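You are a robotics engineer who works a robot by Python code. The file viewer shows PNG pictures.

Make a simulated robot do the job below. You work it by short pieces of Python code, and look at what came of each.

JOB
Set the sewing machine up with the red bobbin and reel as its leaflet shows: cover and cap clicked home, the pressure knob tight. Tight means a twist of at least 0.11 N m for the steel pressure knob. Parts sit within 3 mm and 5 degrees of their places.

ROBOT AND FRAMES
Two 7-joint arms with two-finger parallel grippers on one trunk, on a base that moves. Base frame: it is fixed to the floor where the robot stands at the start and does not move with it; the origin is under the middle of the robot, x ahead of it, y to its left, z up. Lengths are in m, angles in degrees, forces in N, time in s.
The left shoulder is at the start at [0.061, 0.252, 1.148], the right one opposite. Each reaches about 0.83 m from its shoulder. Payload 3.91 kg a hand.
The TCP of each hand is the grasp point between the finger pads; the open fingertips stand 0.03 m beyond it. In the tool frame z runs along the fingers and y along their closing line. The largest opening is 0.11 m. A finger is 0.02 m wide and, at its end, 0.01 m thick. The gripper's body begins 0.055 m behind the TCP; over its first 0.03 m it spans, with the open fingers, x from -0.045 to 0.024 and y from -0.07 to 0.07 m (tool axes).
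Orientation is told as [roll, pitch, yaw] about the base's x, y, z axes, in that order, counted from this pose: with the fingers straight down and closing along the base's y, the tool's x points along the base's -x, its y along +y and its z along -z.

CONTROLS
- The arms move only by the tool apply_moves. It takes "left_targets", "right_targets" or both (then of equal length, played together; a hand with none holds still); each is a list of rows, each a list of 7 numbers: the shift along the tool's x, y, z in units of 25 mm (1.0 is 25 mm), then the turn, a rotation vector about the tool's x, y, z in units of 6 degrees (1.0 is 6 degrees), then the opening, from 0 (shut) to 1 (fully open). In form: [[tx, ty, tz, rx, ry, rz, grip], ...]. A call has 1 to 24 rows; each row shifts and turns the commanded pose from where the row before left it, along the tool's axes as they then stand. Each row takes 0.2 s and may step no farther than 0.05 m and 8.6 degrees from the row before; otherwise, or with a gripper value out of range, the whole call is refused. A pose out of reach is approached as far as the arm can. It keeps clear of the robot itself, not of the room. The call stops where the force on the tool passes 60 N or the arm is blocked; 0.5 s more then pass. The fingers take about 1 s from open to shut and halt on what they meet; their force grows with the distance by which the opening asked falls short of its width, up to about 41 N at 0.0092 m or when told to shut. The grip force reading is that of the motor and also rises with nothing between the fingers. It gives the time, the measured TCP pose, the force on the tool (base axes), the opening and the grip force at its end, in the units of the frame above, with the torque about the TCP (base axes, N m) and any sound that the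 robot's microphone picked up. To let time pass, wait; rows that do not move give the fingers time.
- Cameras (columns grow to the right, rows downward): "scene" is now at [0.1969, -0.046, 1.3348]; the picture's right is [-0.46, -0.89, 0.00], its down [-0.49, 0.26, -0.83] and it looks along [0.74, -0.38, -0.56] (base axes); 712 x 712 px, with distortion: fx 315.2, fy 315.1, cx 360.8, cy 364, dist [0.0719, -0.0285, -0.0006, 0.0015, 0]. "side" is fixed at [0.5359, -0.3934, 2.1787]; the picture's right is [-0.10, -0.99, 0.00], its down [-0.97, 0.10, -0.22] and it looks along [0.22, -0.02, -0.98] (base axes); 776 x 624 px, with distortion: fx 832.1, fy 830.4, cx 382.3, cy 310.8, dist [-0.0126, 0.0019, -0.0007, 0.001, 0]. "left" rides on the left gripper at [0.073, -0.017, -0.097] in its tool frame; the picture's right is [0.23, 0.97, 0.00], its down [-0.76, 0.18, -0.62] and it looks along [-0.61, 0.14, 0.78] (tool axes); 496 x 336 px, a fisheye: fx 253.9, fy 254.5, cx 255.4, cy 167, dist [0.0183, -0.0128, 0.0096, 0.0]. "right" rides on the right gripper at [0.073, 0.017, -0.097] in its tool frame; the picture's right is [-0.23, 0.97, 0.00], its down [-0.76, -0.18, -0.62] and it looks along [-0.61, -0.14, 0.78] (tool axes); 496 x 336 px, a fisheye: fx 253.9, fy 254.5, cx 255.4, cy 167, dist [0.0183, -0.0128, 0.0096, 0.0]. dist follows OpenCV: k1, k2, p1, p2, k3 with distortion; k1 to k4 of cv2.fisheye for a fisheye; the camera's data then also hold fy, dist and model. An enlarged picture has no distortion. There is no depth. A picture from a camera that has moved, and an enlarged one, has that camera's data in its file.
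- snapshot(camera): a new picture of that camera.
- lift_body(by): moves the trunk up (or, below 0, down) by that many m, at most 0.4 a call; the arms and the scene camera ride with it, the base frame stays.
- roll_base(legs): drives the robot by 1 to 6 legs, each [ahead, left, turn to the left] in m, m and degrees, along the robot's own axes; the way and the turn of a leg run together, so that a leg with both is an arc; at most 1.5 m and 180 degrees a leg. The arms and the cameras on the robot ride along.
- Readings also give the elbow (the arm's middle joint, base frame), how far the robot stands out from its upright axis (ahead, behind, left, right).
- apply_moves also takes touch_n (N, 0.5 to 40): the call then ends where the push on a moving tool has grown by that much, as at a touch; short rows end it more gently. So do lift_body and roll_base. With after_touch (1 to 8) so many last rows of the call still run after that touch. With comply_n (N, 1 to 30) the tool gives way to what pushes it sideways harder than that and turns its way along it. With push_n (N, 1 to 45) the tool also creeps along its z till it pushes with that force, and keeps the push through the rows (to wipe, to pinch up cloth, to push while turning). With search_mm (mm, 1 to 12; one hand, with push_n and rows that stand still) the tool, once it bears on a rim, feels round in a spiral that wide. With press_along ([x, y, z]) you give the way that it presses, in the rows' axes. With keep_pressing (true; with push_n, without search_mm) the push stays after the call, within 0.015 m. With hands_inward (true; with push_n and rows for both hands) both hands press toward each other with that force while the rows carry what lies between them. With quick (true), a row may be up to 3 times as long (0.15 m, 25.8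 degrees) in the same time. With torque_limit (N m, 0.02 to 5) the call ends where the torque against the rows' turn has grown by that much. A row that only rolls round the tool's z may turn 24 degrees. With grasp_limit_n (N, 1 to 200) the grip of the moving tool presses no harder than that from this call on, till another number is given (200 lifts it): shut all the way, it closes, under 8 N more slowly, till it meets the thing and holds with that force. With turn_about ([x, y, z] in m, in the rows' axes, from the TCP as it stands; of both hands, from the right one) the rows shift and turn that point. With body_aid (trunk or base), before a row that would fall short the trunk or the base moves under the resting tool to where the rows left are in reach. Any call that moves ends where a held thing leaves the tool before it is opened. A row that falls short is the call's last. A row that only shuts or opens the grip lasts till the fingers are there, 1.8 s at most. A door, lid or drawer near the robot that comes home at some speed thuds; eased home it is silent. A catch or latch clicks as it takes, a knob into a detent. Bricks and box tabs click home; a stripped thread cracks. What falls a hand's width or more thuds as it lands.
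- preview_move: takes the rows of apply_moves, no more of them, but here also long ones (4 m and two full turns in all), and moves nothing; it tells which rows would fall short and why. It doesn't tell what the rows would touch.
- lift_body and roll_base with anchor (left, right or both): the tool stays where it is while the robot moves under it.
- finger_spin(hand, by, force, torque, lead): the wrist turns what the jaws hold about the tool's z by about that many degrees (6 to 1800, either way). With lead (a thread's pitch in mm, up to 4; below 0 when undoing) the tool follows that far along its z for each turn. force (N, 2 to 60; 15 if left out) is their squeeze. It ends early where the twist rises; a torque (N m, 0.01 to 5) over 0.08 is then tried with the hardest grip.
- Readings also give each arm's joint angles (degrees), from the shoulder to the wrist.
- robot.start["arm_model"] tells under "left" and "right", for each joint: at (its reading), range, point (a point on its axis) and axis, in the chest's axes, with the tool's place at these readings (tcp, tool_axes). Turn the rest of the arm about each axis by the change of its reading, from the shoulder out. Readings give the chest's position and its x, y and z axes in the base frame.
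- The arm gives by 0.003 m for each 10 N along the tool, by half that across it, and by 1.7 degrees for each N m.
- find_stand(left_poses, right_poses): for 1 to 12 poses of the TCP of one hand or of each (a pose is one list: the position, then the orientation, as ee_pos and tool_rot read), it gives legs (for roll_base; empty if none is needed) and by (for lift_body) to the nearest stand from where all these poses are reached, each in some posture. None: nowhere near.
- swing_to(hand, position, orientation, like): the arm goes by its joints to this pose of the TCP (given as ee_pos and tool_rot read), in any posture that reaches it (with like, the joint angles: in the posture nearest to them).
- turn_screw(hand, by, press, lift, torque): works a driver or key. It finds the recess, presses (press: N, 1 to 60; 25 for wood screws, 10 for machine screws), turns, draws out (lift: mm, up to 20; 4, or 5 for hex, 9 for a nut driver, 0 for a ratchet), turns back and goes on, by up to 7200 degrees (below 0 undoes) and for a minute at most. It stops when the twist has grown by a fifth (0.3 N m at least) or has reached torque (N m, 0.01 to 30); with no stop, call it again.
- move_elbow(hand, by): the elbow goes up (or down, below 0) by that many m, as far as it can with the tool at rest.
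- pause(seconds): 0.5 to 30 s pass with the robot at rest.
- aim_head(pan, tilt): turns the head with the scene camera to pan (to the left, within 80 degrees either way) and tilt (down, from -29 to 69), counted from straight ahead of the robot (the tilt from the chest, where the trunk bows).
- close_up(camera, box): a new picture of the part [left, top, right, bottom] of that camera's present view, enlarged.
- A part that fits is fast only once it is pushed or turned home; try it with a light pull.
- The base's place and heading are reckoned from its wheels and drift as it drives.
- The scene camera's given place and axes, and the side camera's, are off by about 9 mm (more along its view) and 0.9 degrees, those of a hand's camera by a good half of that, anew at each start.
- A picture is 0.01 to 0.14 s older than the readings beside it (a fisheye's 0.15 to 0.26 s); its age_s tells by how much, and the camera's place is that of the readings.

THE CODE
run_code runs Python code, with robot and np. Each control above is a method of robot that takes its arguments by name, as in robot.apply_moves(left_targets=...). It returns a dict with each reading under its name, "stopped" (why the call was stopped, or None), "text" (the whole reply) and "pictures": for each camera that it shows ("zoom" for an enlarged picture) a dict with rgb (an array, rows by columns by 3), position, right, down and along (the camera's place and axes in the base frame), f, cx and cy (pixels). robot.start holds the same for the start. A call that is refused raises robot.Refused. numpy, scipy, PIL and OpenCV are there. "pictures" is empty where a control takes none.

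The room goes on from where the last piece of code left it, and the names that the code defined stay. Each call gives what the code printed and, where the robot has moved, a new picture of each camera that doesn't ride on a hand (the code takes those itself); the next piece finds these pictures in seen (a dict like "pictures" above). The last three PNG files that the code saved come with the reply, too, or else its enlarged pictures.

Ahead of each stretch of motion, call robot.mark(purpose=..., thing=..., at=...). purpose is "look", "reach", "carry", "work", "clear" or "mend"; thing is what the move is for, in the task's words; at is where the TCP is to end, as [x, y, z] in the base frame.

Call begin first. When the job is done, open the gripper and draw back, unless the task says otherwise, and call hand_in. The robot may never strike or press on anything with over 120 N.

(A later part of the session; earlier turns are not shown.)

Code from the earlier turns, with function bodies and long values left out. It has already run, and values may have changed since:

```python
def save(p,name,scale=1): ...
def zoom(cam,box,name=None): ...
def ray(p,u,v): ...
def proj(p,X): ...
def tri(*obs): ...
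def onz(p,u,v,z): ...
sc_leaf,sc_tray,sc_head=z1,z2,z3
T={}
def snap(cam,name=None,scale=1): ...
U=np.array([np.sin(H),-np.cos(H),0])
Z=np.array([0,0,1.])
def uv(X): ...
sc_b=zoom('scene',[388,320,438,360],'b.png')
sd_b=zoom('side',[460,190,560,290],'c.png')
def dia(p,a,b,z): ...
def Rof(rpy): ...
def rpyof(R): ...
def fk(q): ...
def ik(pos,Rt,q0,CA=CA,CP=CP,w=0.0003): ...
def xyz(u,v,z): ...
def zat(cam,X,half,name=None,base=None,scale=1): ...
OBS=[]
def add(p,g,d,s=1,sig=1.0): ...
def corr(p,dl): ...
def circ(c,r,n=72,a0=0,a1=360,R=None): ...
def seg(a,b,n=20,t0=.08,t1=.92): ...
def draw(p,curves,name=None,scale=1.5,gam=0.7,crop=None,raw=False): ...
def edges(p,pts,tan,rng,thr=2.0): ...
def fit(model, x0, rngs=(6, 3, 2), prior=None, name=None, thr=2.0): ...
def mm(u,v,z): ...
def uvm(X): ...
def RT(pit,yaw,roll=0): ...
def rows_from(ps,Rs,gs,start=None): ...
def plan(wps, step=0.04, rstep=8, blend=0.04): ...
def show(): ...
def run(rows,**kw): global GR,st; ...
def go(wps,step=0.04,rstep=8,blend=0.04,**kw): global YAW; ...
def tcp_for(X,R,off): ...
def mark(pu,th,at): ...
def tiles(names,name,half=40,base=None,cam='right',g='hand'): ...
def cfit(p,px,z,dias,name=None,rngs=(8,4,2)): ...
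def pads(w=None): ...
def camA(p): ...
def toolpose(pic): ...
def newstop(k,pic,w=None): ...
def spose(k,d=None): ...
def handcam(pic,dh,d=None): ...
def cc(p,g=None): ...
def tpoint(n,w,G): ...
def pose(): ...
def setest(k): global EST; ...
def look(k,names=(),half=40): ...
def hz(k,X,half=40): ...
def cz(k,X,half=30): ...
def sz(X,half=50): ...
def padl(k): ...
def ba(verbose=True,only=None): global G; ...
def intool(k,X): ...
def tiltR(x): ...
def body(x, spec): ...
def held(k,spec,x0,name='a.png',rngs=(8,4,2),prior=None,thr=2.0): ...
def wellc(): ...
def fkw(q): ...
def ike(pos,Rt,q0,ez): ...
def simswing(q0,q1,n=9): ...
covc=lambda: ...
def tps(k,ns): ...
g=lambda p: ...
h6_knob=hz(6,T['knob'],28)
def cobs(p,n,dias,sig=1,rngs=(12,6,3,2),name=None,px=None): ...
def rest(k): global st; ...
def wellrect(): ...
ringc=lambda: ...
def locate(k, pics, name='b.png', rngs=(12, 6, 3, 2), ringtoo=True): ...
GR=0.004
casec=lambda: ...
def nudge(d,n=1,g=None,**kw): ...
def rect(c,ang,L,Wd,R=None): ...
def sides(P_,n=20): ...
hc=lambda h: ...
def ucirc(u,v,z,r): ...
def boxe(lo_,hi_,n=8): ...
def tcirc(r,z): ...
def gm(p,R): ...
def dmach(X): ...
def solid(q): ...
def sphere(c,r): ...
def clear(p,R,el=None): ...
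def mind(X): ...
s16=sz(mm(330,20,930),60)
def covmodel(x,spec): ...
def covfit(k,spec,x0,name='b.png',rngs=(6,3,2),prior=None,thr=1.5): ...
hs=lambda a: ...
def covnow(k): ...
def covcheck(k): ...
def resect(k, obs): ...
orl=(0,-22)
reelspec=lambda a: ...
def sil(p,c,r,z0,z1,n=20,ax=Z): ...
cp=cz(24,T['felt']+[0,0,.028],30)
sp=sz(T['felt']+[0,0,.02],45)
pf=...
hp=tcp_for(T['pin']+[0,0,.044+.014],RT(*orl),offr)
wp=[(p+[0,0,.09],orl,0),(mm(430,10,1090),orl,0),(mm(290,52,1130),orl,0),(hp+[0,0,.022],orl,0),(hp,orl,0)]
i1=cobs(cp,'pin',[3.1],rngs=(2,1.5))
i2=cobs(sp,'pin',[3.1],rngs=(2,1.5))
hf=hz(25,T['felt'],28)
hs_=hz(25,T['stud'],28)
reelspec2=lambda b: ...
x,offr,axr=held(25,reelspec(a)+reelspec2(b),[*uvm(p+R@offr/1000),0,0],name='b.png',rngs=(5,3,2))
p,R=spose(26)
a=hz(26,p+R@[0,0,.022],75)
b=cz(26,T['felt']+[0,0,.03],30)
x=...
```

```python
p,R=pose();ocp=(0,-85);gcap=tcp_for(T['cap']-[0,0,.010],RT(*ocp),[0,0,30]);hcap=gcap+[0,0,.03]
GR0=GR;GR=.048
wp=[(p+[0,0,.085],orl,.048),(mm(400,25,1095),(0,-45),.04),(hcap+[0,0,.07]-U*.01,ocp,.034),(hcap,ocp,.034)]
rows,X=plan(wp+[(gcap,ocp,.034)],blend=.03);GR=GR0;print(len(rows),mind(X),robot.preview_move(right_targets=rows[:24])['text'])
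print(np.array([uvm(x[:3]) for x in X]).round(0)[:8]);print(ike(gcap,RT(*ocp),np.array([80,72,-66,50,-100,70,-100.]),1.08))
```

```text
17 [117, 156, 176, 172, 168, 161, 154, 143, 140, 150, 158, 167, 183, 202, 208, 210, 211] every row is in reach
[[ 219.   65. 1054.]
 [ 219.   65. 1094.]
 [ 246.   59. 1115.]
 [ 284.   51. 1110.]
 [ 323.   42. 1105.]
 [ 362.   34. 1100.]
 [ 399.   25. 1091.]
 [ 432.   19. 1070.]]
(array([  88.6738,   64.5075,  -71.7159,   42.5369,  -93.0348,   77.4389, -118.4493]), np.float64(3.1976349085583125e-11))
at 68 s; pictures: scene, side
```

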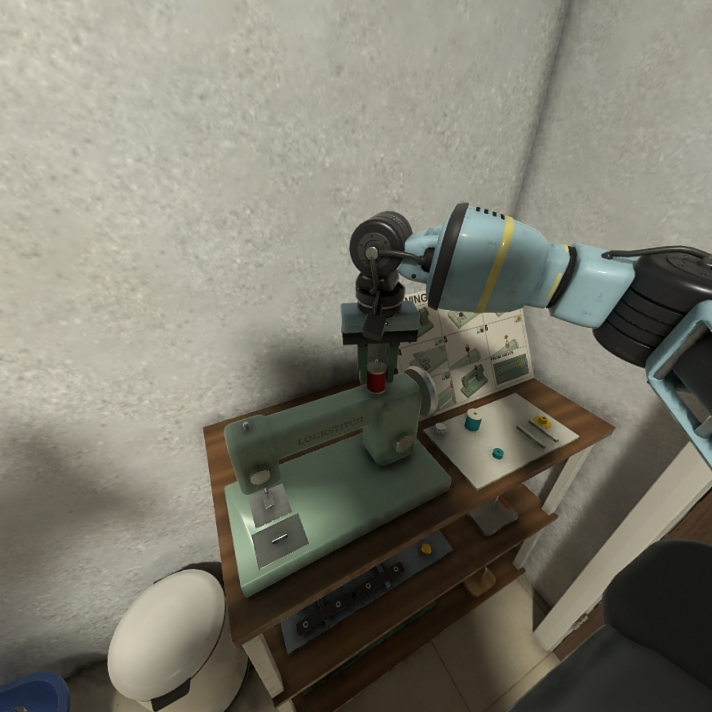

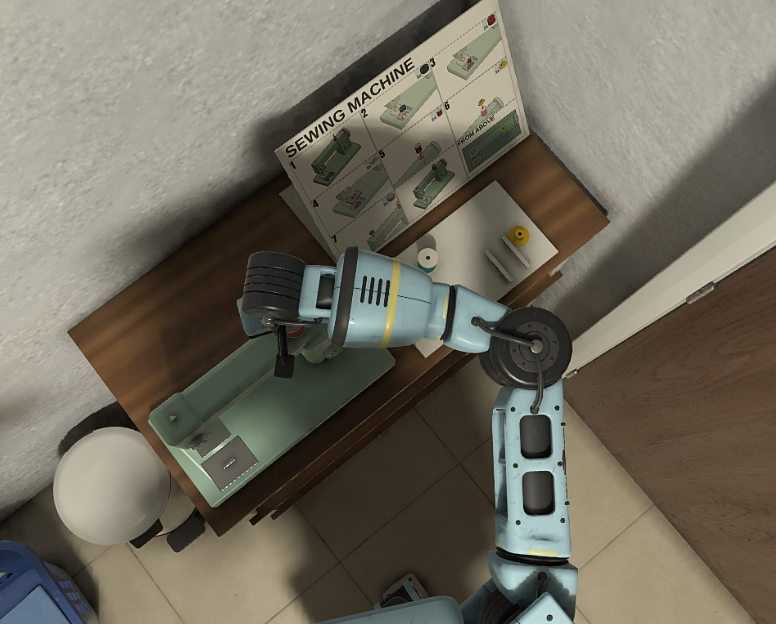

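```python
mark('clear','red reel',p+[0,0,.08])
nudge([0,0,1],g=.048)
mark('reach','cap',gcap)
go(wp,blend=.03);print(uvm(hcap));rest(27)
a=hz(27,T['cap'],55);b=cz(27,T['cap']+[0,0,.04],40)
save(np.hstack([draw(a,padl(27)+[circ(T['cap'],.008)],scale=1.5),draw(b,padl(27)+[circ(T['cap'],.008),tps(27,['s1','s2','s3','s4'])],scale=744/712)]),'a.png')
```

```text
t 68.4 stop None | tcp [ 219.7   65.  1032.2] tip [ 219.6   65.  1002.2] rpy [  0.1   0.  -22.1] F [-0.1, -0.7, 0.3] Tq [-0.01, -0.01, 0.0] w 0.0481 0.1 
 q [124.2, 44.9, -89.9, 87.6, -84.2, 96.1, -114.8] elbow [ 0.41 -0.18  1.19] {"right joints allow a turn about the tool's z of": [290.0, -50.0]}
t 72.3 stop None | tcp [630.  -13.2 851.1] tip [630.1 -13.  821.1] rpy [  0.4  -0.1 -84.8] F [1.0, -0.4, 0.9] Tq [-0.03, 0.01, 0.03] w 0.0342 0.0 
 q [104.9, 67.1, -96.4, 45.4, -81.2, 75.1, -117.7] elbow [ 0.49 -0.28  1.12] {"right joints allow a turn about the tool's z of": [290.0, -50.0]}
[629.735  -14.5359 851.5885]
F [-0.07, -0.17, -0.12] w 0.0342 read [630.3 -13.1 850.9]
pic pose [629.1 -12.4 851.8] [  0.27   0.2  -84.76]
at 73 s; pictures: scene, side, a.png
```

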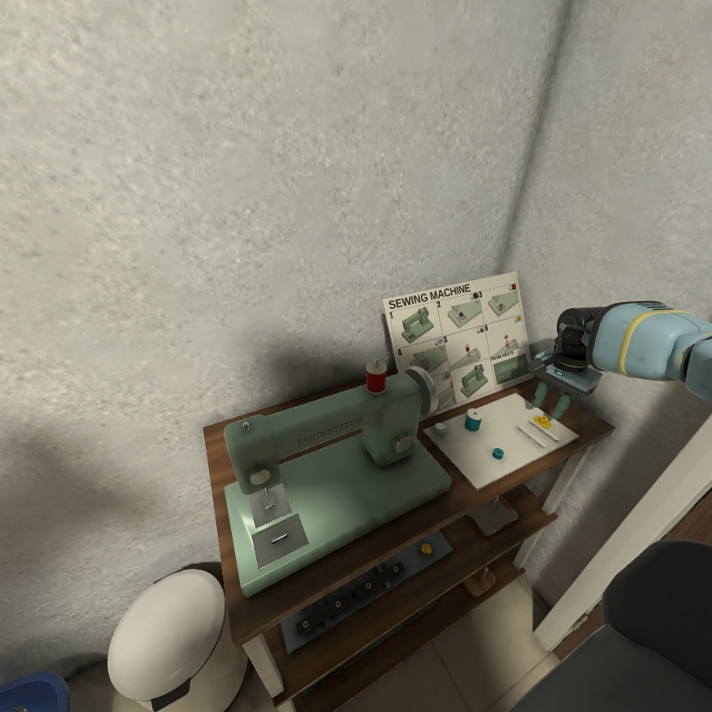

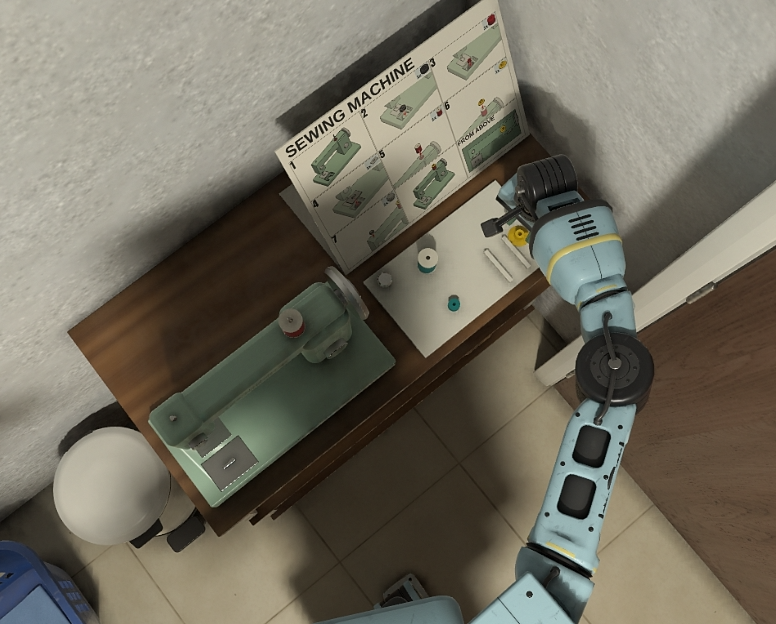

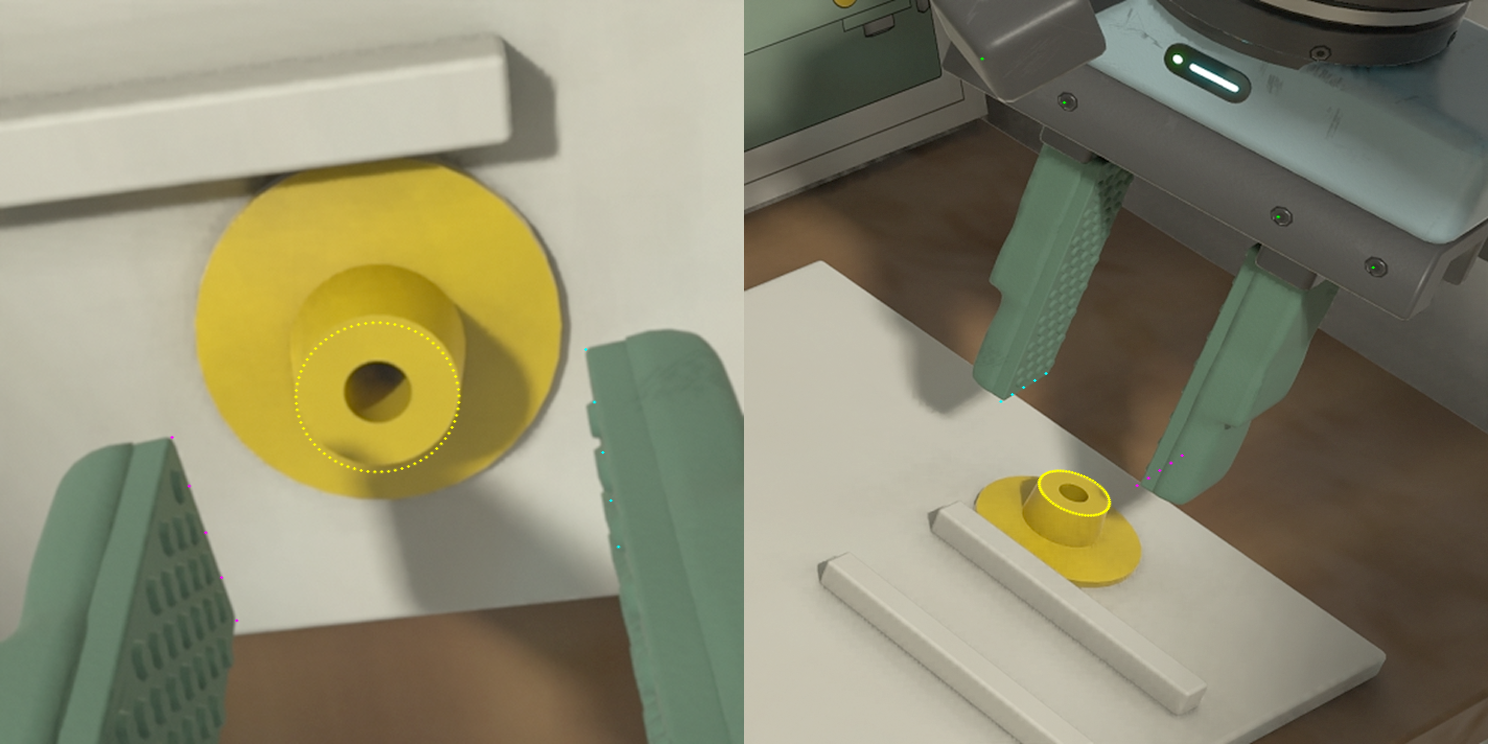

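```python
add(a,'hand',{'cap':(378,391.5),'@27:mp':(171,436),'@27:mm':(236,621),'@27:pp':(586,349)},1.5,.8)
add(b,'sc1',{'@27:s2':(1067.5-744,102),'@27:s3':(1281.5-744,216),'@27:s4':(1376-744,267),'@27:pp':(1004-744,400),'cap':(1074-744,493)},744/712,1)
ba(False,only=['cap'])
s27=sz(T['cap'],45)
cpf=fit(lambda x:body([*x[:3],0,0],[(a,x[3],0,0,360),(a,x[4],0,0,360),(a,x[5],x[6],110,250),(a,x[7],x[8],-100,60),(b,x[3],0,0,360),(b,x[4],0,0,360),(b,x[5],x[6],150,270),(b,x[7],x[8],-60,0),(b,x[7],x[8],70,110),(b,x[7],x[9],255,290),(sd_b,x[3],0,0,360),(sd_b,x[4],0,0,360),(sd_b,x[7],x[8],-40,120),(sc_b,x[5],x[6],150,250)]),[*uvm(T['cap']),16,6.6,18,-10,38,-12,-14],rngs=(4,3,2),name='b.png',thr=1)
```

```text
rms 0.5359874605428947
stop 25 [ 0.06 -1.04 -0.99  0.03 -0.03  0.02 33.1 ] [ 217.7   65.4 1102.8] [  0.3    0.02 -22.01]
stop 26 [ 0.   0.   0.  -0.   0.  -0.  33.1] [ 219.5   65.5 1033. ] [  0.11   0.02 -22.  ]
stop 27 [ 0.15 -0.65  0.07  0.   -0.03 -0.01 34.31] [629.7 -12.7 851.8] [  0.3    0.18 -84.77]
cap [629.6 -14.5 801.6] [0.5 0.4 0.5]
fit [629.59 -14.52 801.59  15.98   6.57  17.85 -10.11  38.08 -12.24 -13.64] med 0.27 n 583
at 73 s; pictures: b.png
```

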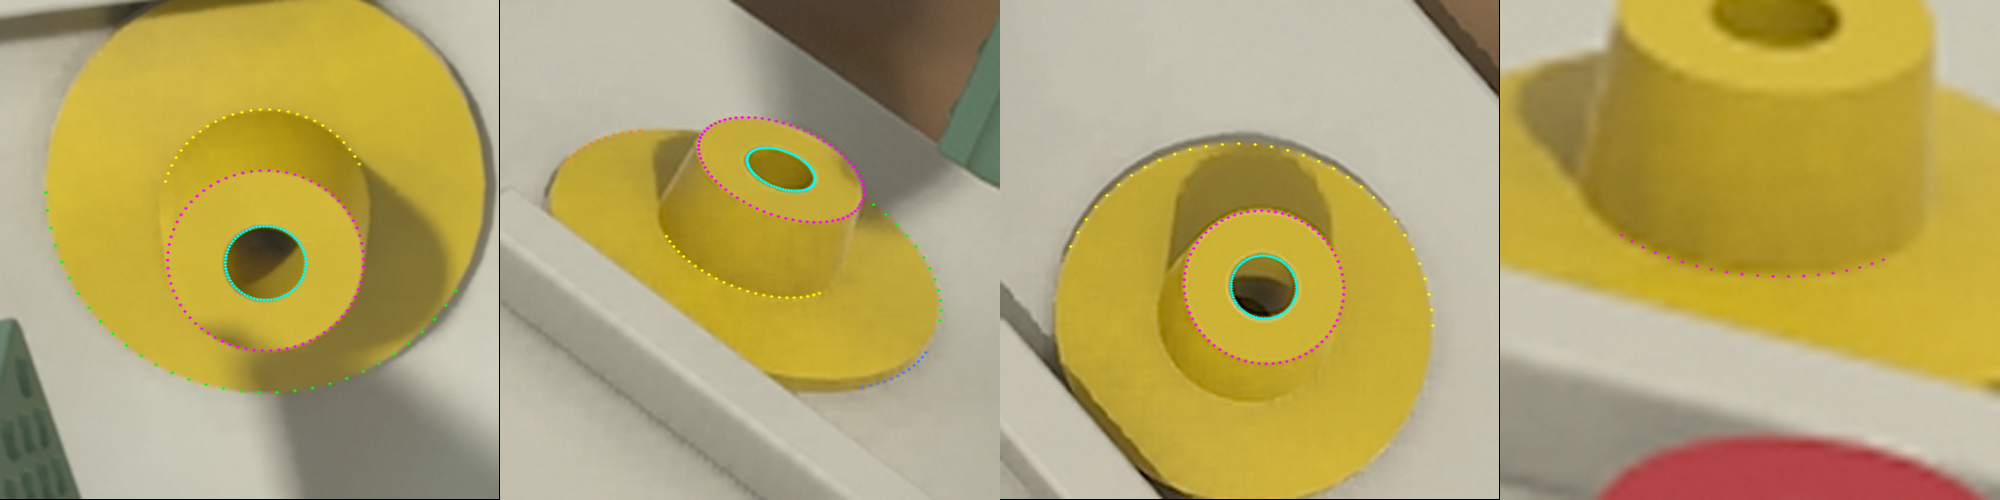

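```python
setest(27);p,R=pose();dd=uvm(tcp_for(T['cap']-[0,0,.009],R,[0,0,30]))-uvm(p);print(dd)
nudge([[dd[0],dd[1],-10],[dd[0],dd[1],dd[2]+5],dd],g=.029)
run([[0,0,0,0,0,0,0]],grasp_limit_n=20)
look(28);a=hz(28,T['cap']-[0,0,.005],55);b=cz(28,T['cap']+[0,0,.03],40)
capspec=lambda a,y:[(a,16,0,0,360),(a,6.57,0,0,360),(a,17.9,-10.1,y+210,y+330),(a,38.05,-12.2,y+65,y+115)]
x,offk,axk=held(28,capspec(a,-85),[*uvm(T['cap']),0,0],name='b.png',rngs=(12,6,3,2))
save(np.hstack([draw(a,padl(28)+[circ(T['cap'],.008)],scale=1.5),draw(b,padl(28)+[circ(T['cap'],.008),tps(28,['s1','s2','s3','s4'])],scale=744/712)]),'a.png')
```

```text
[ -0.0049  -2.018  -29.2669]
t 73.7 stop None | tcp [629.3 -14.8 821.1] tip [629.4 -14.6 791.1] rpy [  0.4  -0.1 -84.8] F [-0.9, 0.2, 0.1] Tq [-0.02, 0.02, 0.07] w 0.0293 0.1 
 q [100.6, 65.7, -96.0, 43.2, -79.4, 71.7, -119.0] elbow [ 0.48 -0.28  1.1 ] {"right joints allow a turn about the tool's z of": [290.0, -50.0]}
t 74.9 stop None | tcp [629.3 -14.6 821.1] tip [629.3 -14.4 791.1] rpy [  0.4  -0.1 -84.8] F [1.3, 0.0, 0.6] Tq [0.03, -0.05, -0.04] w 0.0161 18.9 
 q [100.6, 65.7, -96.0, 43.2, -79.4, 71.7, -119.0] elbow [ 0.48 -0.28  1.1 ] {'left_mean force': [0.14, -0.23, -0.13], 'right_mean force': [-0.07, -0.15, -0.14], "right joints allow a turn about the tool's z of": [290.0, -50.0]}
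pic pose [628.1 -16.  822.7] [  0.31   0.12 -84.77]
fit [628.93 -15.81 801.58  -0.34  -0.04] med 0.25 n 172
in tool [-0.85 -0.02 21.07] level at pitch 0.14 roll 0.65
at 75 s; pictures: scene, side, b.png, a.png
```

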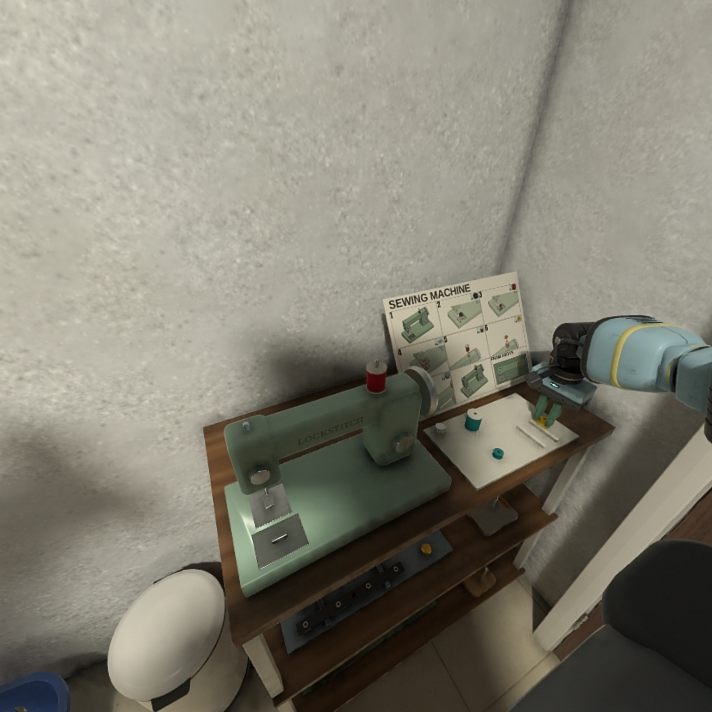

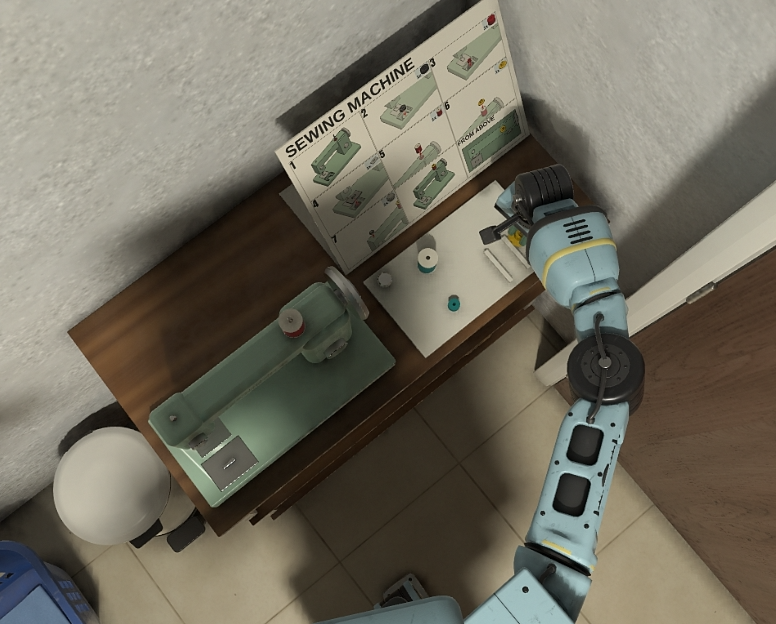

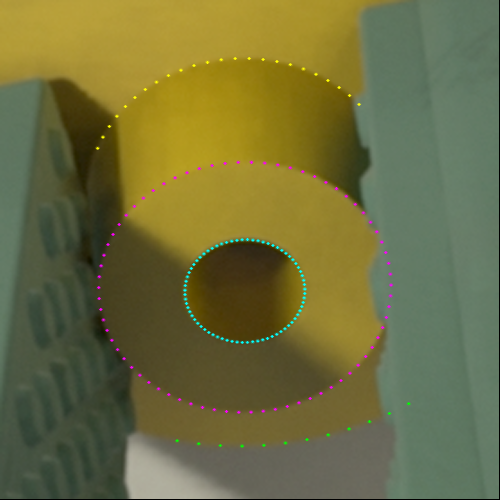

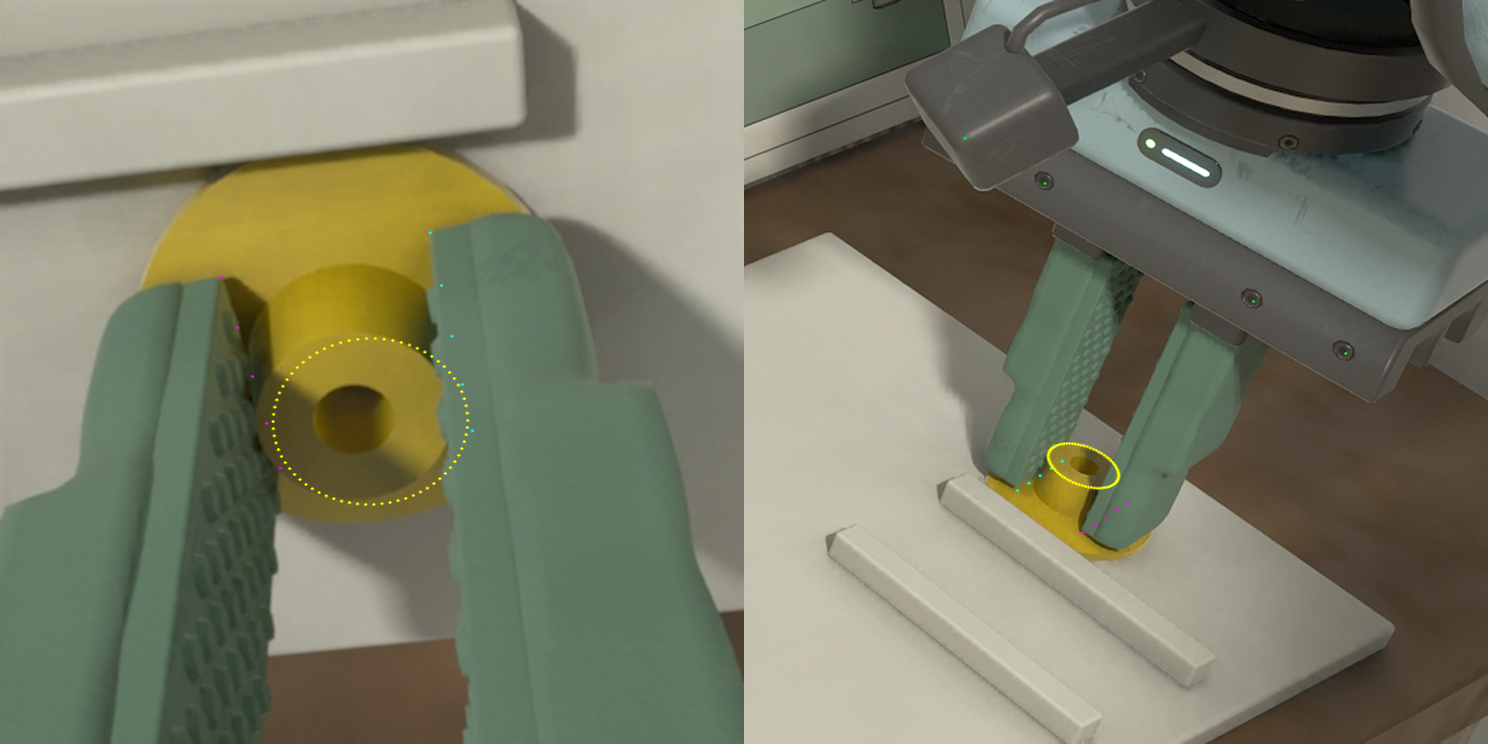

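```python
p,R=pose();opk=(0.1,-45,0.3);hp=tcp_for(T['pin']+[0,0,.014+.016],RT(*opk),offk)
wp=[(p+[0,0,.08]+U*.004,ocp,0),(mm(450,15,1070),(0,-62),0),(mm(290,55,1120),opk,0),(hp+[0,0,.02],opk,0),(hp,opk,0)]
rows,X=plan(wp,blend=.06);print(len(rows),min(mind(X)),robot.preview_move(right_targets=rows[:24])['text'])
mark('carry','cap',hp-[0,0,.03])
go(wp,blend=.06);print(uvm(hp));rest(29)
rt=lambda:T['felt']+[0,0,.044]
a=hz(29,T['pin']+[0,0,.005],70);b=cz(29,T['pin']+[0,0,.045],60)
save(np.hstack([draw(a,padl(29)+[circ(rt(),.017)],scale=1.5),draw(b,padl(29)+[circ(rt(),.017),tps(29,['s1','s2','s3','s4'])],scale=744/712)]),'a.png')
```

```text
16 147 every row is in reach
t 78.6 stop None | tcp [ 218.2   66.4 1097.2] tip [ 217.9   66.6 1067.2] rpy [  0.5   0.2 -45.4] F [0.1, -0.4, 0.0] Tq [-0.01, -0.01, 0.03] w 0.0161 18.9 
 q [130.7, 42.9, -89.3, 83.7, -79.8, 101.6, -92.6] elbow [ 0.4  -0.18  1.22] {"right joints allow a turn about the tool's z of": [270.0, -80.0]}
[ 217.6294   64.3853 1095.2563]
F [-0.04, 0.05, 0.19] w 0.0161 read [ 217.5   66.7 1096. ]
pic pose [ 217.3   66.  1095.8] [  0.18   0.45 -45.35]
at 79 s; pictures: scene, side, a.png
```

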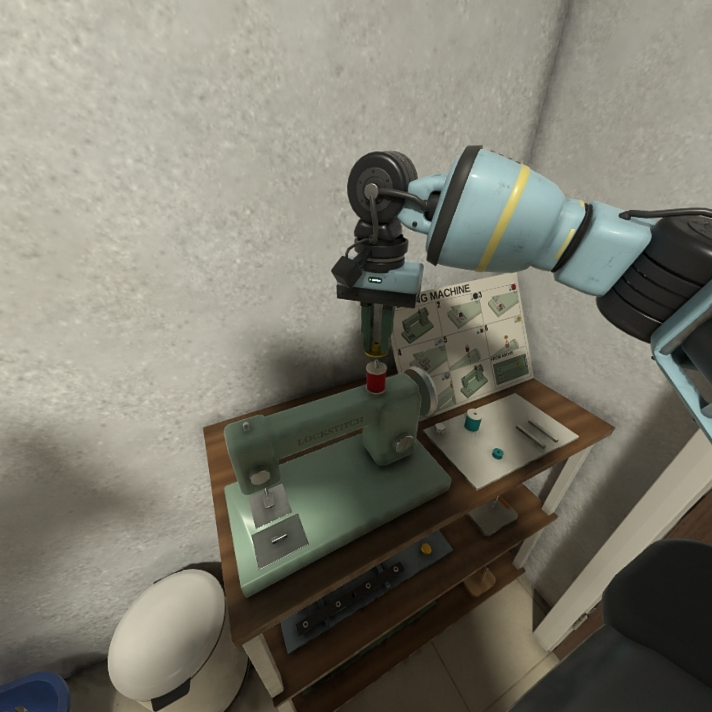

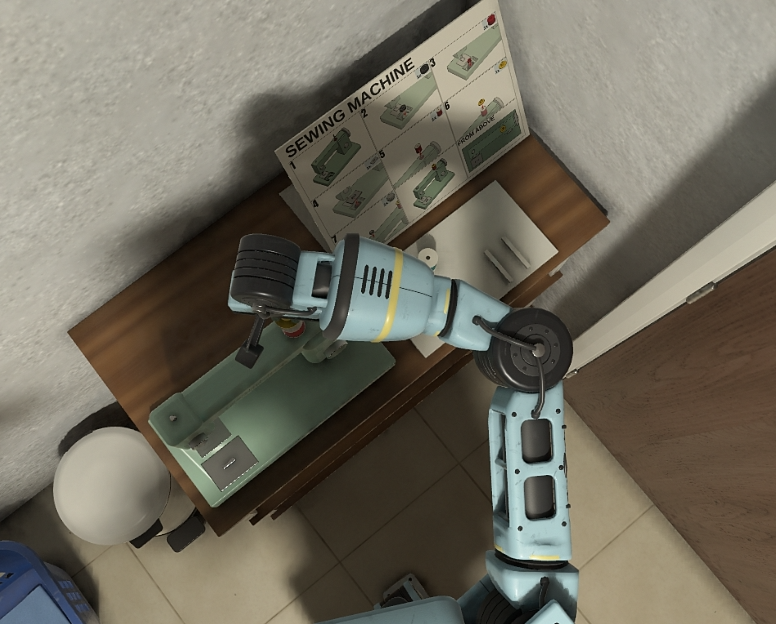

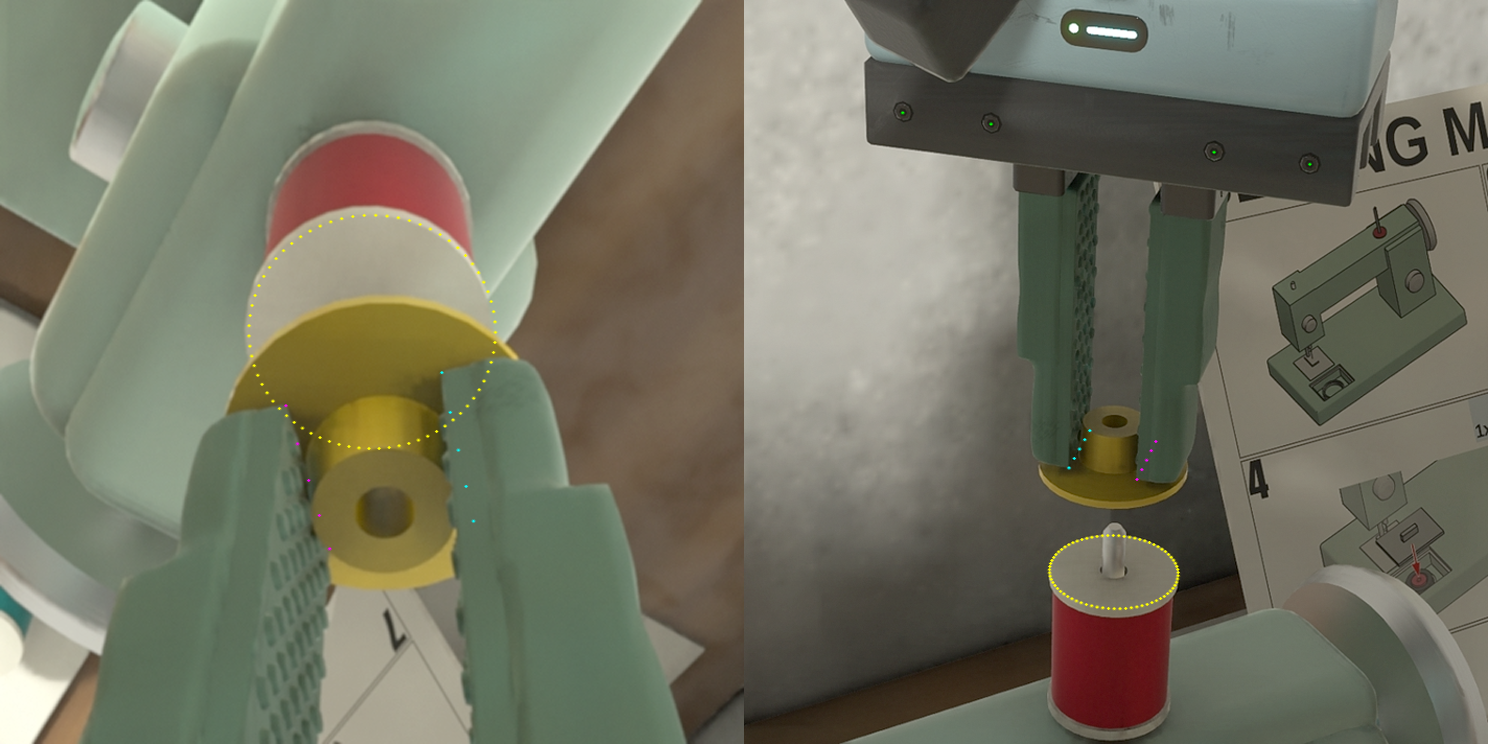

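```python
b2=cz(29,T['pin'],30);a2=hz(29,rt(),50)
xr=fit(lambda x:body([x[0],x[1],uvm(rt())[2]+.1,0,0],[s_ for s_ in reelspec2(b2) if s_[1]>8]),uvm(rt())[:2],rngs=(4,2));T['reeltop']=mm(*xr,uvm(rt())[2]+.1)
xp=fit(lambda x:[(b2,circ(mm(x[0],x[1],uvm(T['pin'])[2]),.0017))]+sil(b2,mm(x[0],x[1],uvm(T['pin'])[2]),3,-12,-3,15),uvm(T['pin'])[:2],rngs=(3,2))
xh=fit(lambda x:body([*x,0,0],[(a2,34.1,-3.1,175,285),(a2,32.1,-40.7,175,285)]),uvm(rt()),rngs=(6,4,2),name='c.png');px=proj(cc(a2),mm(*xh))[0]
s_=744/712
resect(29,[(a2,'reeltop',*px,1),(b,'@s1',903-744,112,s_),(b,'@s2',991-744,123,s_),(b,'@s3',1214-744,151.5,s_),(b,'@s4',1309.5-744,163.5,s_)])
p,R=spose(29);a=hz(29,p+R@[0,0,.028],55)
capspec2=lambda b:[(b,6.57,0,0,360),(b,16,0,30,100),(b,16,0,190,270),(b,17.9,-10.1,190,270),(b,38.05,-13.8,170,300)]
x,offk,axk=held(29,capspec(a,-45)+[(a,38.05,-13.8,180,270)]+capspec2(b2),[*uvm(p+R@offk/1000),0,0],name='b.png',rngs=(6,3,2))
print('pin',uvm(T['pin']),'bottom - pin',uvm(mm(*x[:3])-tiltR(x)@Z*.014)-uvm(T['pin']))
```

```text
fit [218.3   65.12] med 0.26 n 37
fit [218.03  64.95] med 0.19 n 90
fit [ 218.31   64.52 1030.24] med 0.23 n 44
d [ 0.54  0.1  -0.17  0.11  0.01  0.02] res [ 0.6 -0.2 -0.4 -0.2 -0.1  0.1 -0.3 -0.  -0.2  0.2  0.6  0.1 -0.2  1.1  0.1  0.2] tool [ 217.547    66.5162 1095.6115]
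fit [ 217.84   66.93 1074.84   -0.24    0.23] med 0.27 n 333
in tool [-0.67 -0.02 20.77] level at pitch 0.14 roll 0.30
pin [ 218.1431   65.025  1044.1863] bottom - pin [-0.3591  1.8417 16.6546]
at 79 s; pictures: c.png, b.png
```

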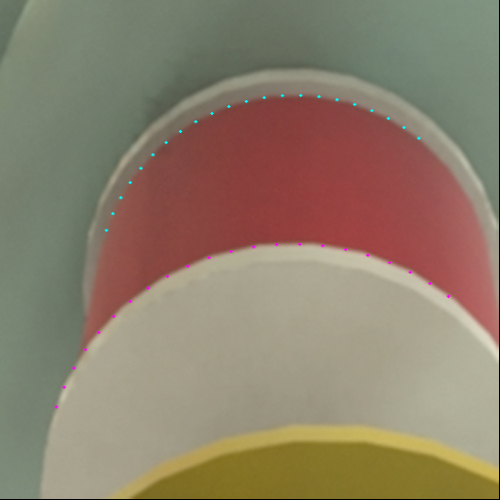

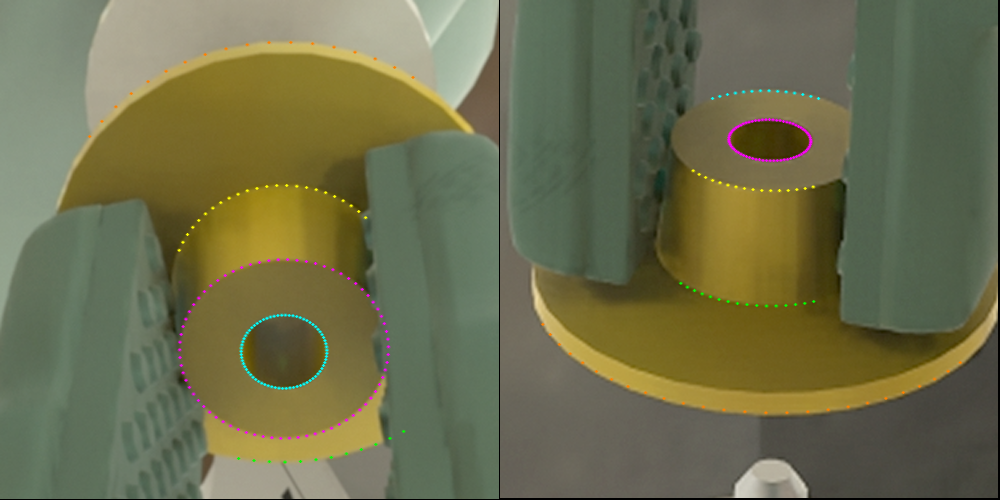

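```python
nudge([[.3,-1.9,-z] for z in(7,13,16,18,20,23,26,29,31)],touch_n=4)
def capcheck(k):
    p,R=spose(k);a=hz(k,p+R@[0,0,.028],55);b=cz(k,T['pin'],30)
    x,_,_=held(k,capspec2(b),[*uvm(p+R@offk/1000),0,0],name=None,rngs=(10,6,3,2),prior=lambda x:(x[:2]-uvm(T['pin'])[:2])/.3)
    print('cap top - reel top',x[:3]-uvm(rt()))
    save(np.hstack([draw(a,[],scale=1.5),draw(b,[circ(rt(),.019),circ(rt()+[0,0,.014],.008)],scale=744/712)]),'a.png')
rest(30);capcheck(30)
```

```text
t 81.5 stop None | tcp [ 217.7   63.6 1067. ] tip [ 217.5   63.7 1037. ] rpy [  0.5   0.2 -45.4] F [0.3, -0.4, 2.3] Tq [-0.01, -0.02, 0.02] w 0.0161 19.0 
 q [127.9, 44.2, -89.9, 86.2, -81.5, 98.8, -91.8] elbow [ 0.4  -0.18  1.2 ] {"right joints allow a turn about the tool's z of": [270.0, -80.0]}
F [0.07, 0.26, 2.39] w 0.0161 read [ 217.7   63.6 1067. ]
pic pose [ 216.6   64.6 1066.9] [  0.36   0.33 -45.25]
fit [ 218.27   64.83 1045.76   -0.     -0.09] med 0.22 n 192
in tool [-1.49 -1.19 21.1 ] level at pitch 0.40 roll 0.43
cap top - reel top [ 0.1193 -0.1762 15.6973]
at 82 s; pictures: scene, side, a.png
```

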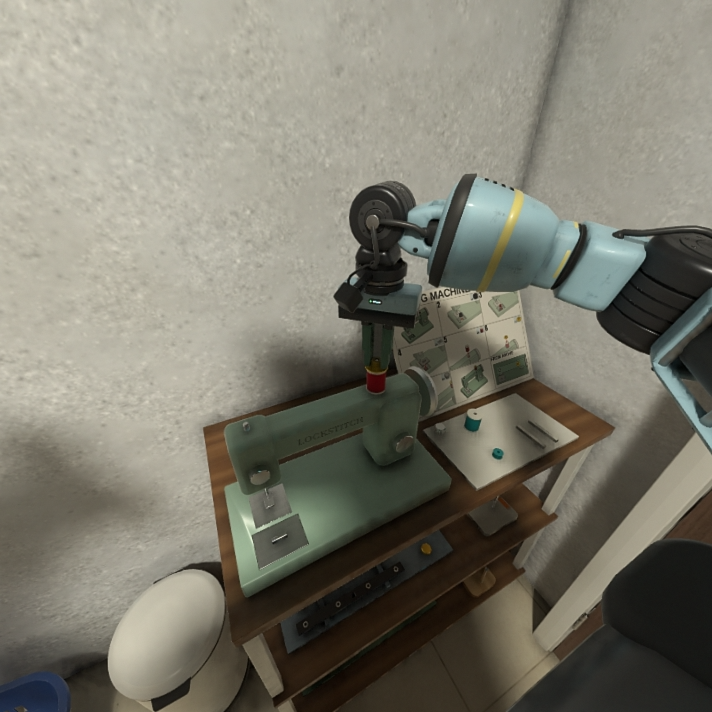

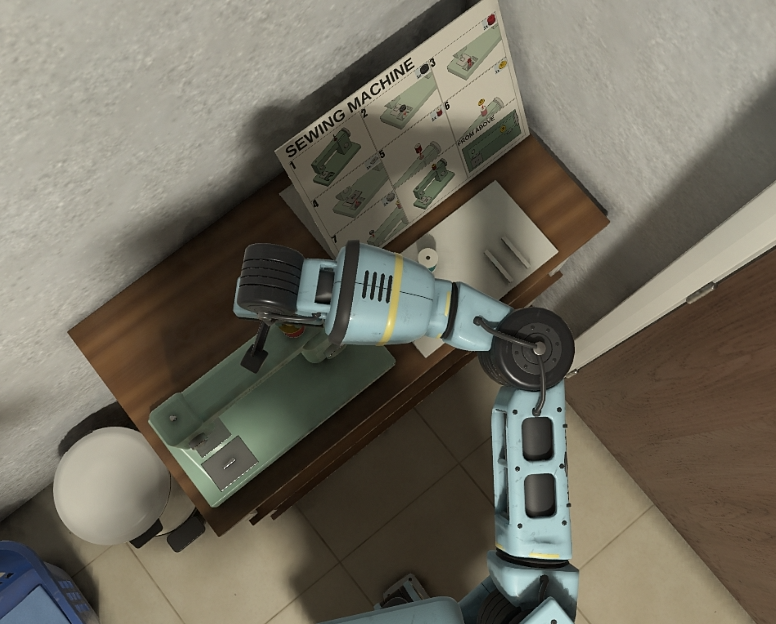

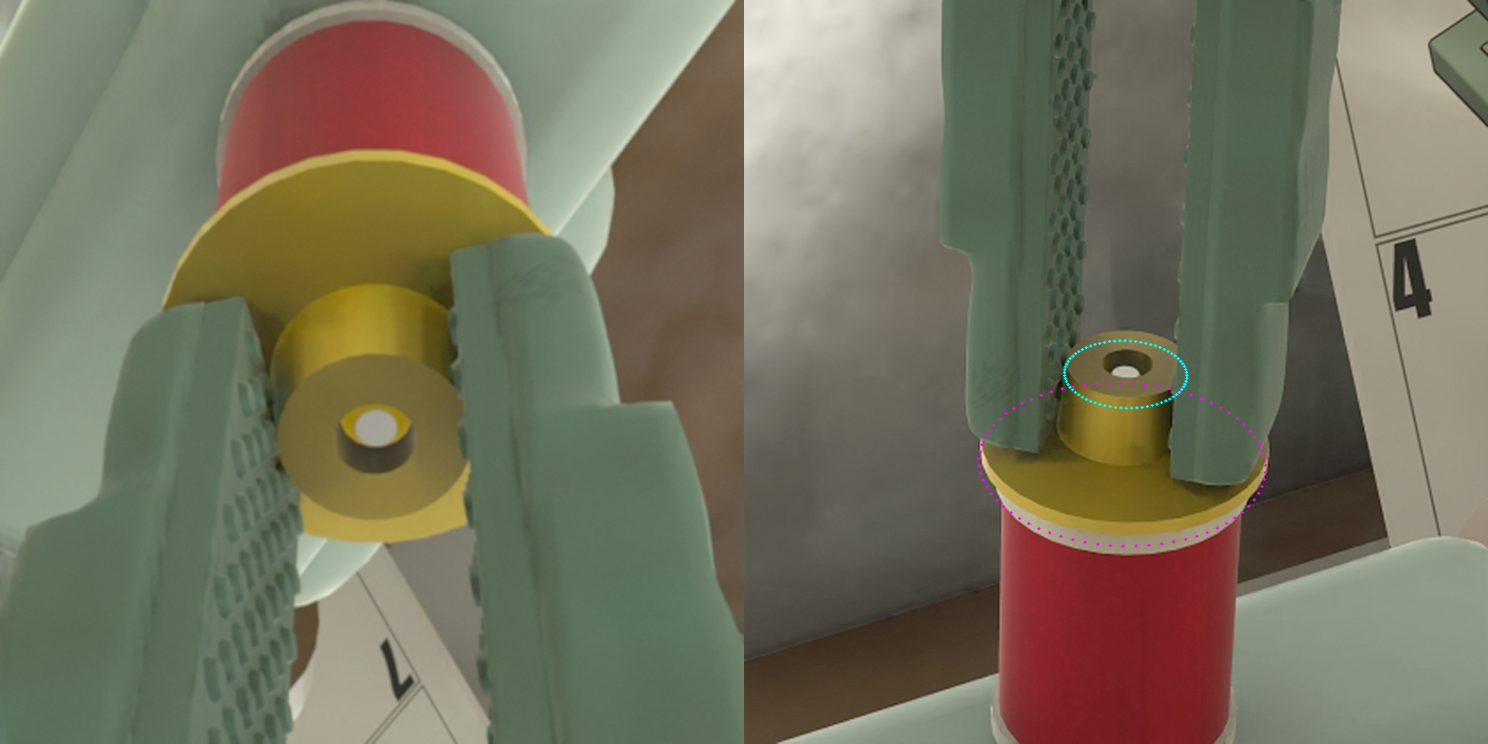

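```python
p,R=pose();mark('work','cap',p-[0,0,.002])
nudge([0,0,-6.5],4,touch_n=18)
look(31);capcheck(31)
```

```text
t 83.0 stop None | tcp [ 217.    64.  1065.8] tip [ 216.8   64.2 1035.8] rpy [  0.5   0.  -45.4] F [1.0, -0.3, 13.6] Tq [-0.06, -0.04, 0.02] w 0.0161 19.2 
 q [127.7, 44.3, -89.9, 86.5, -81.8, 98.5, -91.7] elbow [ 0.4  -0.18  1.2 ] {"right joints allow a turn about the tool's z of": [260.0, -80.0], 'heard': 'snap'}
pic pose [ 217.1   64.3 1065.5] [  0.56   0.11 -45.27]
fit [ 218.14   64.88 1044.57    0.43   -0.23] med 0.2 n 191
in tool [-1.2  -0.49 20.92] level at pitch 0.57 roll 0.42
cap top - reel top [-0.008  -0.1218 14.5093]
at 83 s; pictures: scene, side, a.png
```

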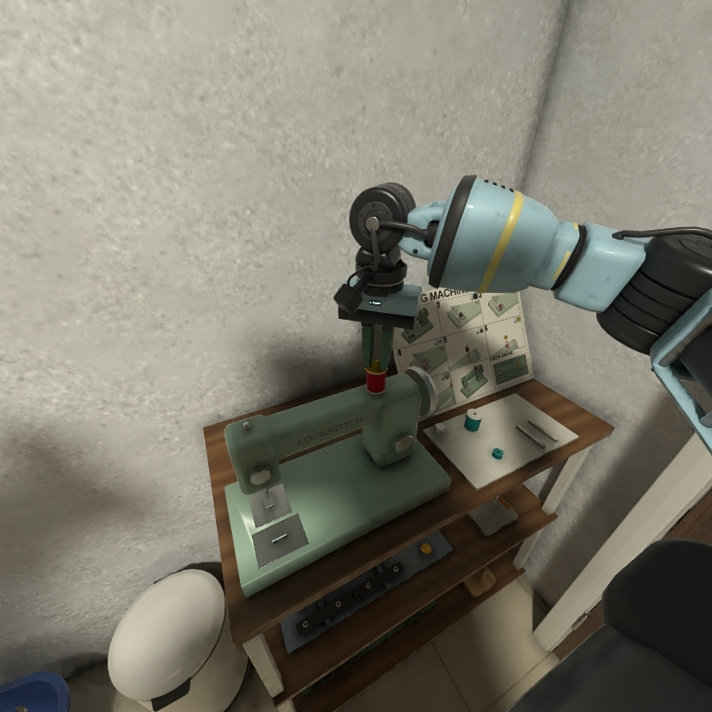

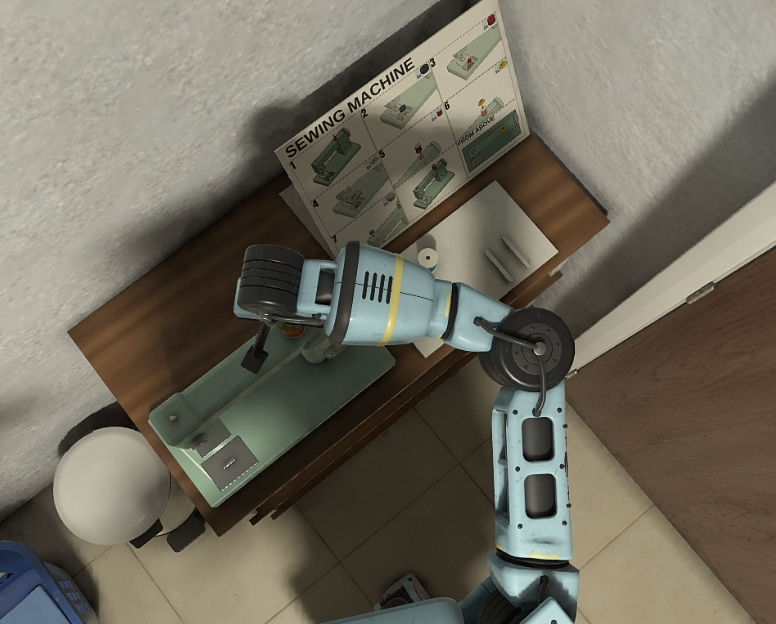

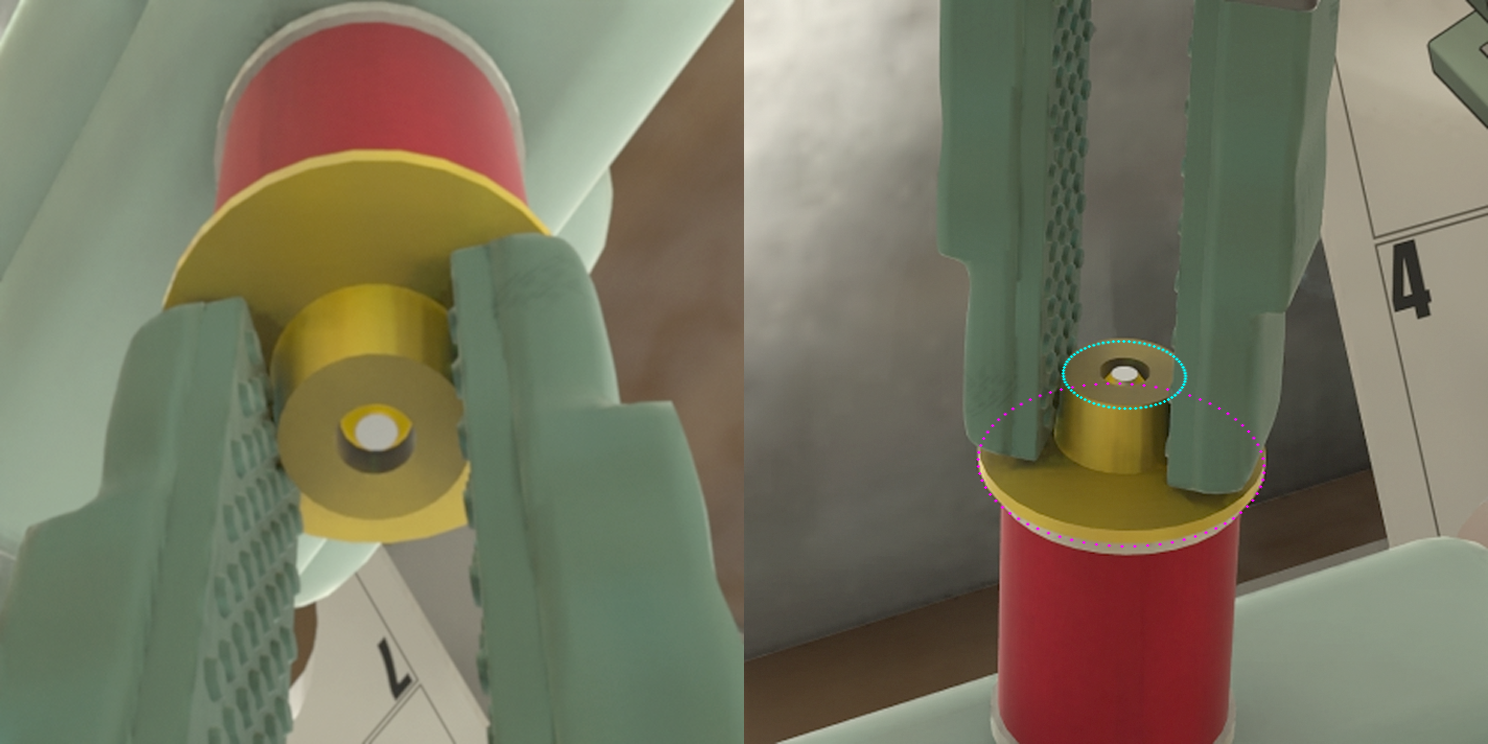

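```python
nudge([0,0,7.2],3)
rest(32);capcheck(32)
ck=cz(32,T['knob']-[0,0,.006],22);sk=sz(T['knob'],40);cs=cz(32,T['stud']-[0,0,.005],25);ss=sz(T['stud'],40)
kc=[circ(T['knob'],.0105),circ(T['knob']-[0,0,.018],.0105),circ(T['knob']-[0,0,.004],.013),circ(T['knob']-[0,0,.012],.013)]
save(np.hstack([draw(p_,kc,crop=25) for p_ in(ck,sk,sc_tray,h6_knob)]),'b.png')
kc=[circ(T['stud'],.004,36),circ(T['stud']-[0,0,.012],.004,36)]
save(np.hstack([draw(p_,kc,crop=25) for p_ in(cs,ss,sc_head)]+[draw(s16,[ucirc(323,63,945,47),ucirc(327,63,945,17)],crop=25)]),'c.png')
```

```text
t 83.8 stop None | tcp [ 217.    64.1 1065.9] tip [ 216.8   64.2 1035.9] rpy [  0.3   0.1 -45.5] F [-0.5, 0.6, -2.0] Tq [0.04, -0.04, -0.05] w 0.0161 18.2 
 q [127.7, 44.2, -89.8, 86.4, -81.6, 98.8, -91.7] elbow [ 0.4  -0.18  1.2 ] {"right joints allow a turn about the tool's z of": [270.0, -80.0]}
F [-0.22, 0.09, -2.85] w 0.0161 read [ 217.    64.1 1065.9]
pic pose [ 217.8   64.8 1065.8] [  0.26   0.31 -45.24]
fit [ 218.09   64.96 1044.47    0.35    0.12] med 0.2 n 190
in tool [-0.45 -0.15 21.36] level at pitch 0.47 roll -0.07
cap top - reel top [-0.0643 -0.0399 14.4125]
at 84 s; pictures: scene, side, a.png, b.png, c.png
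```

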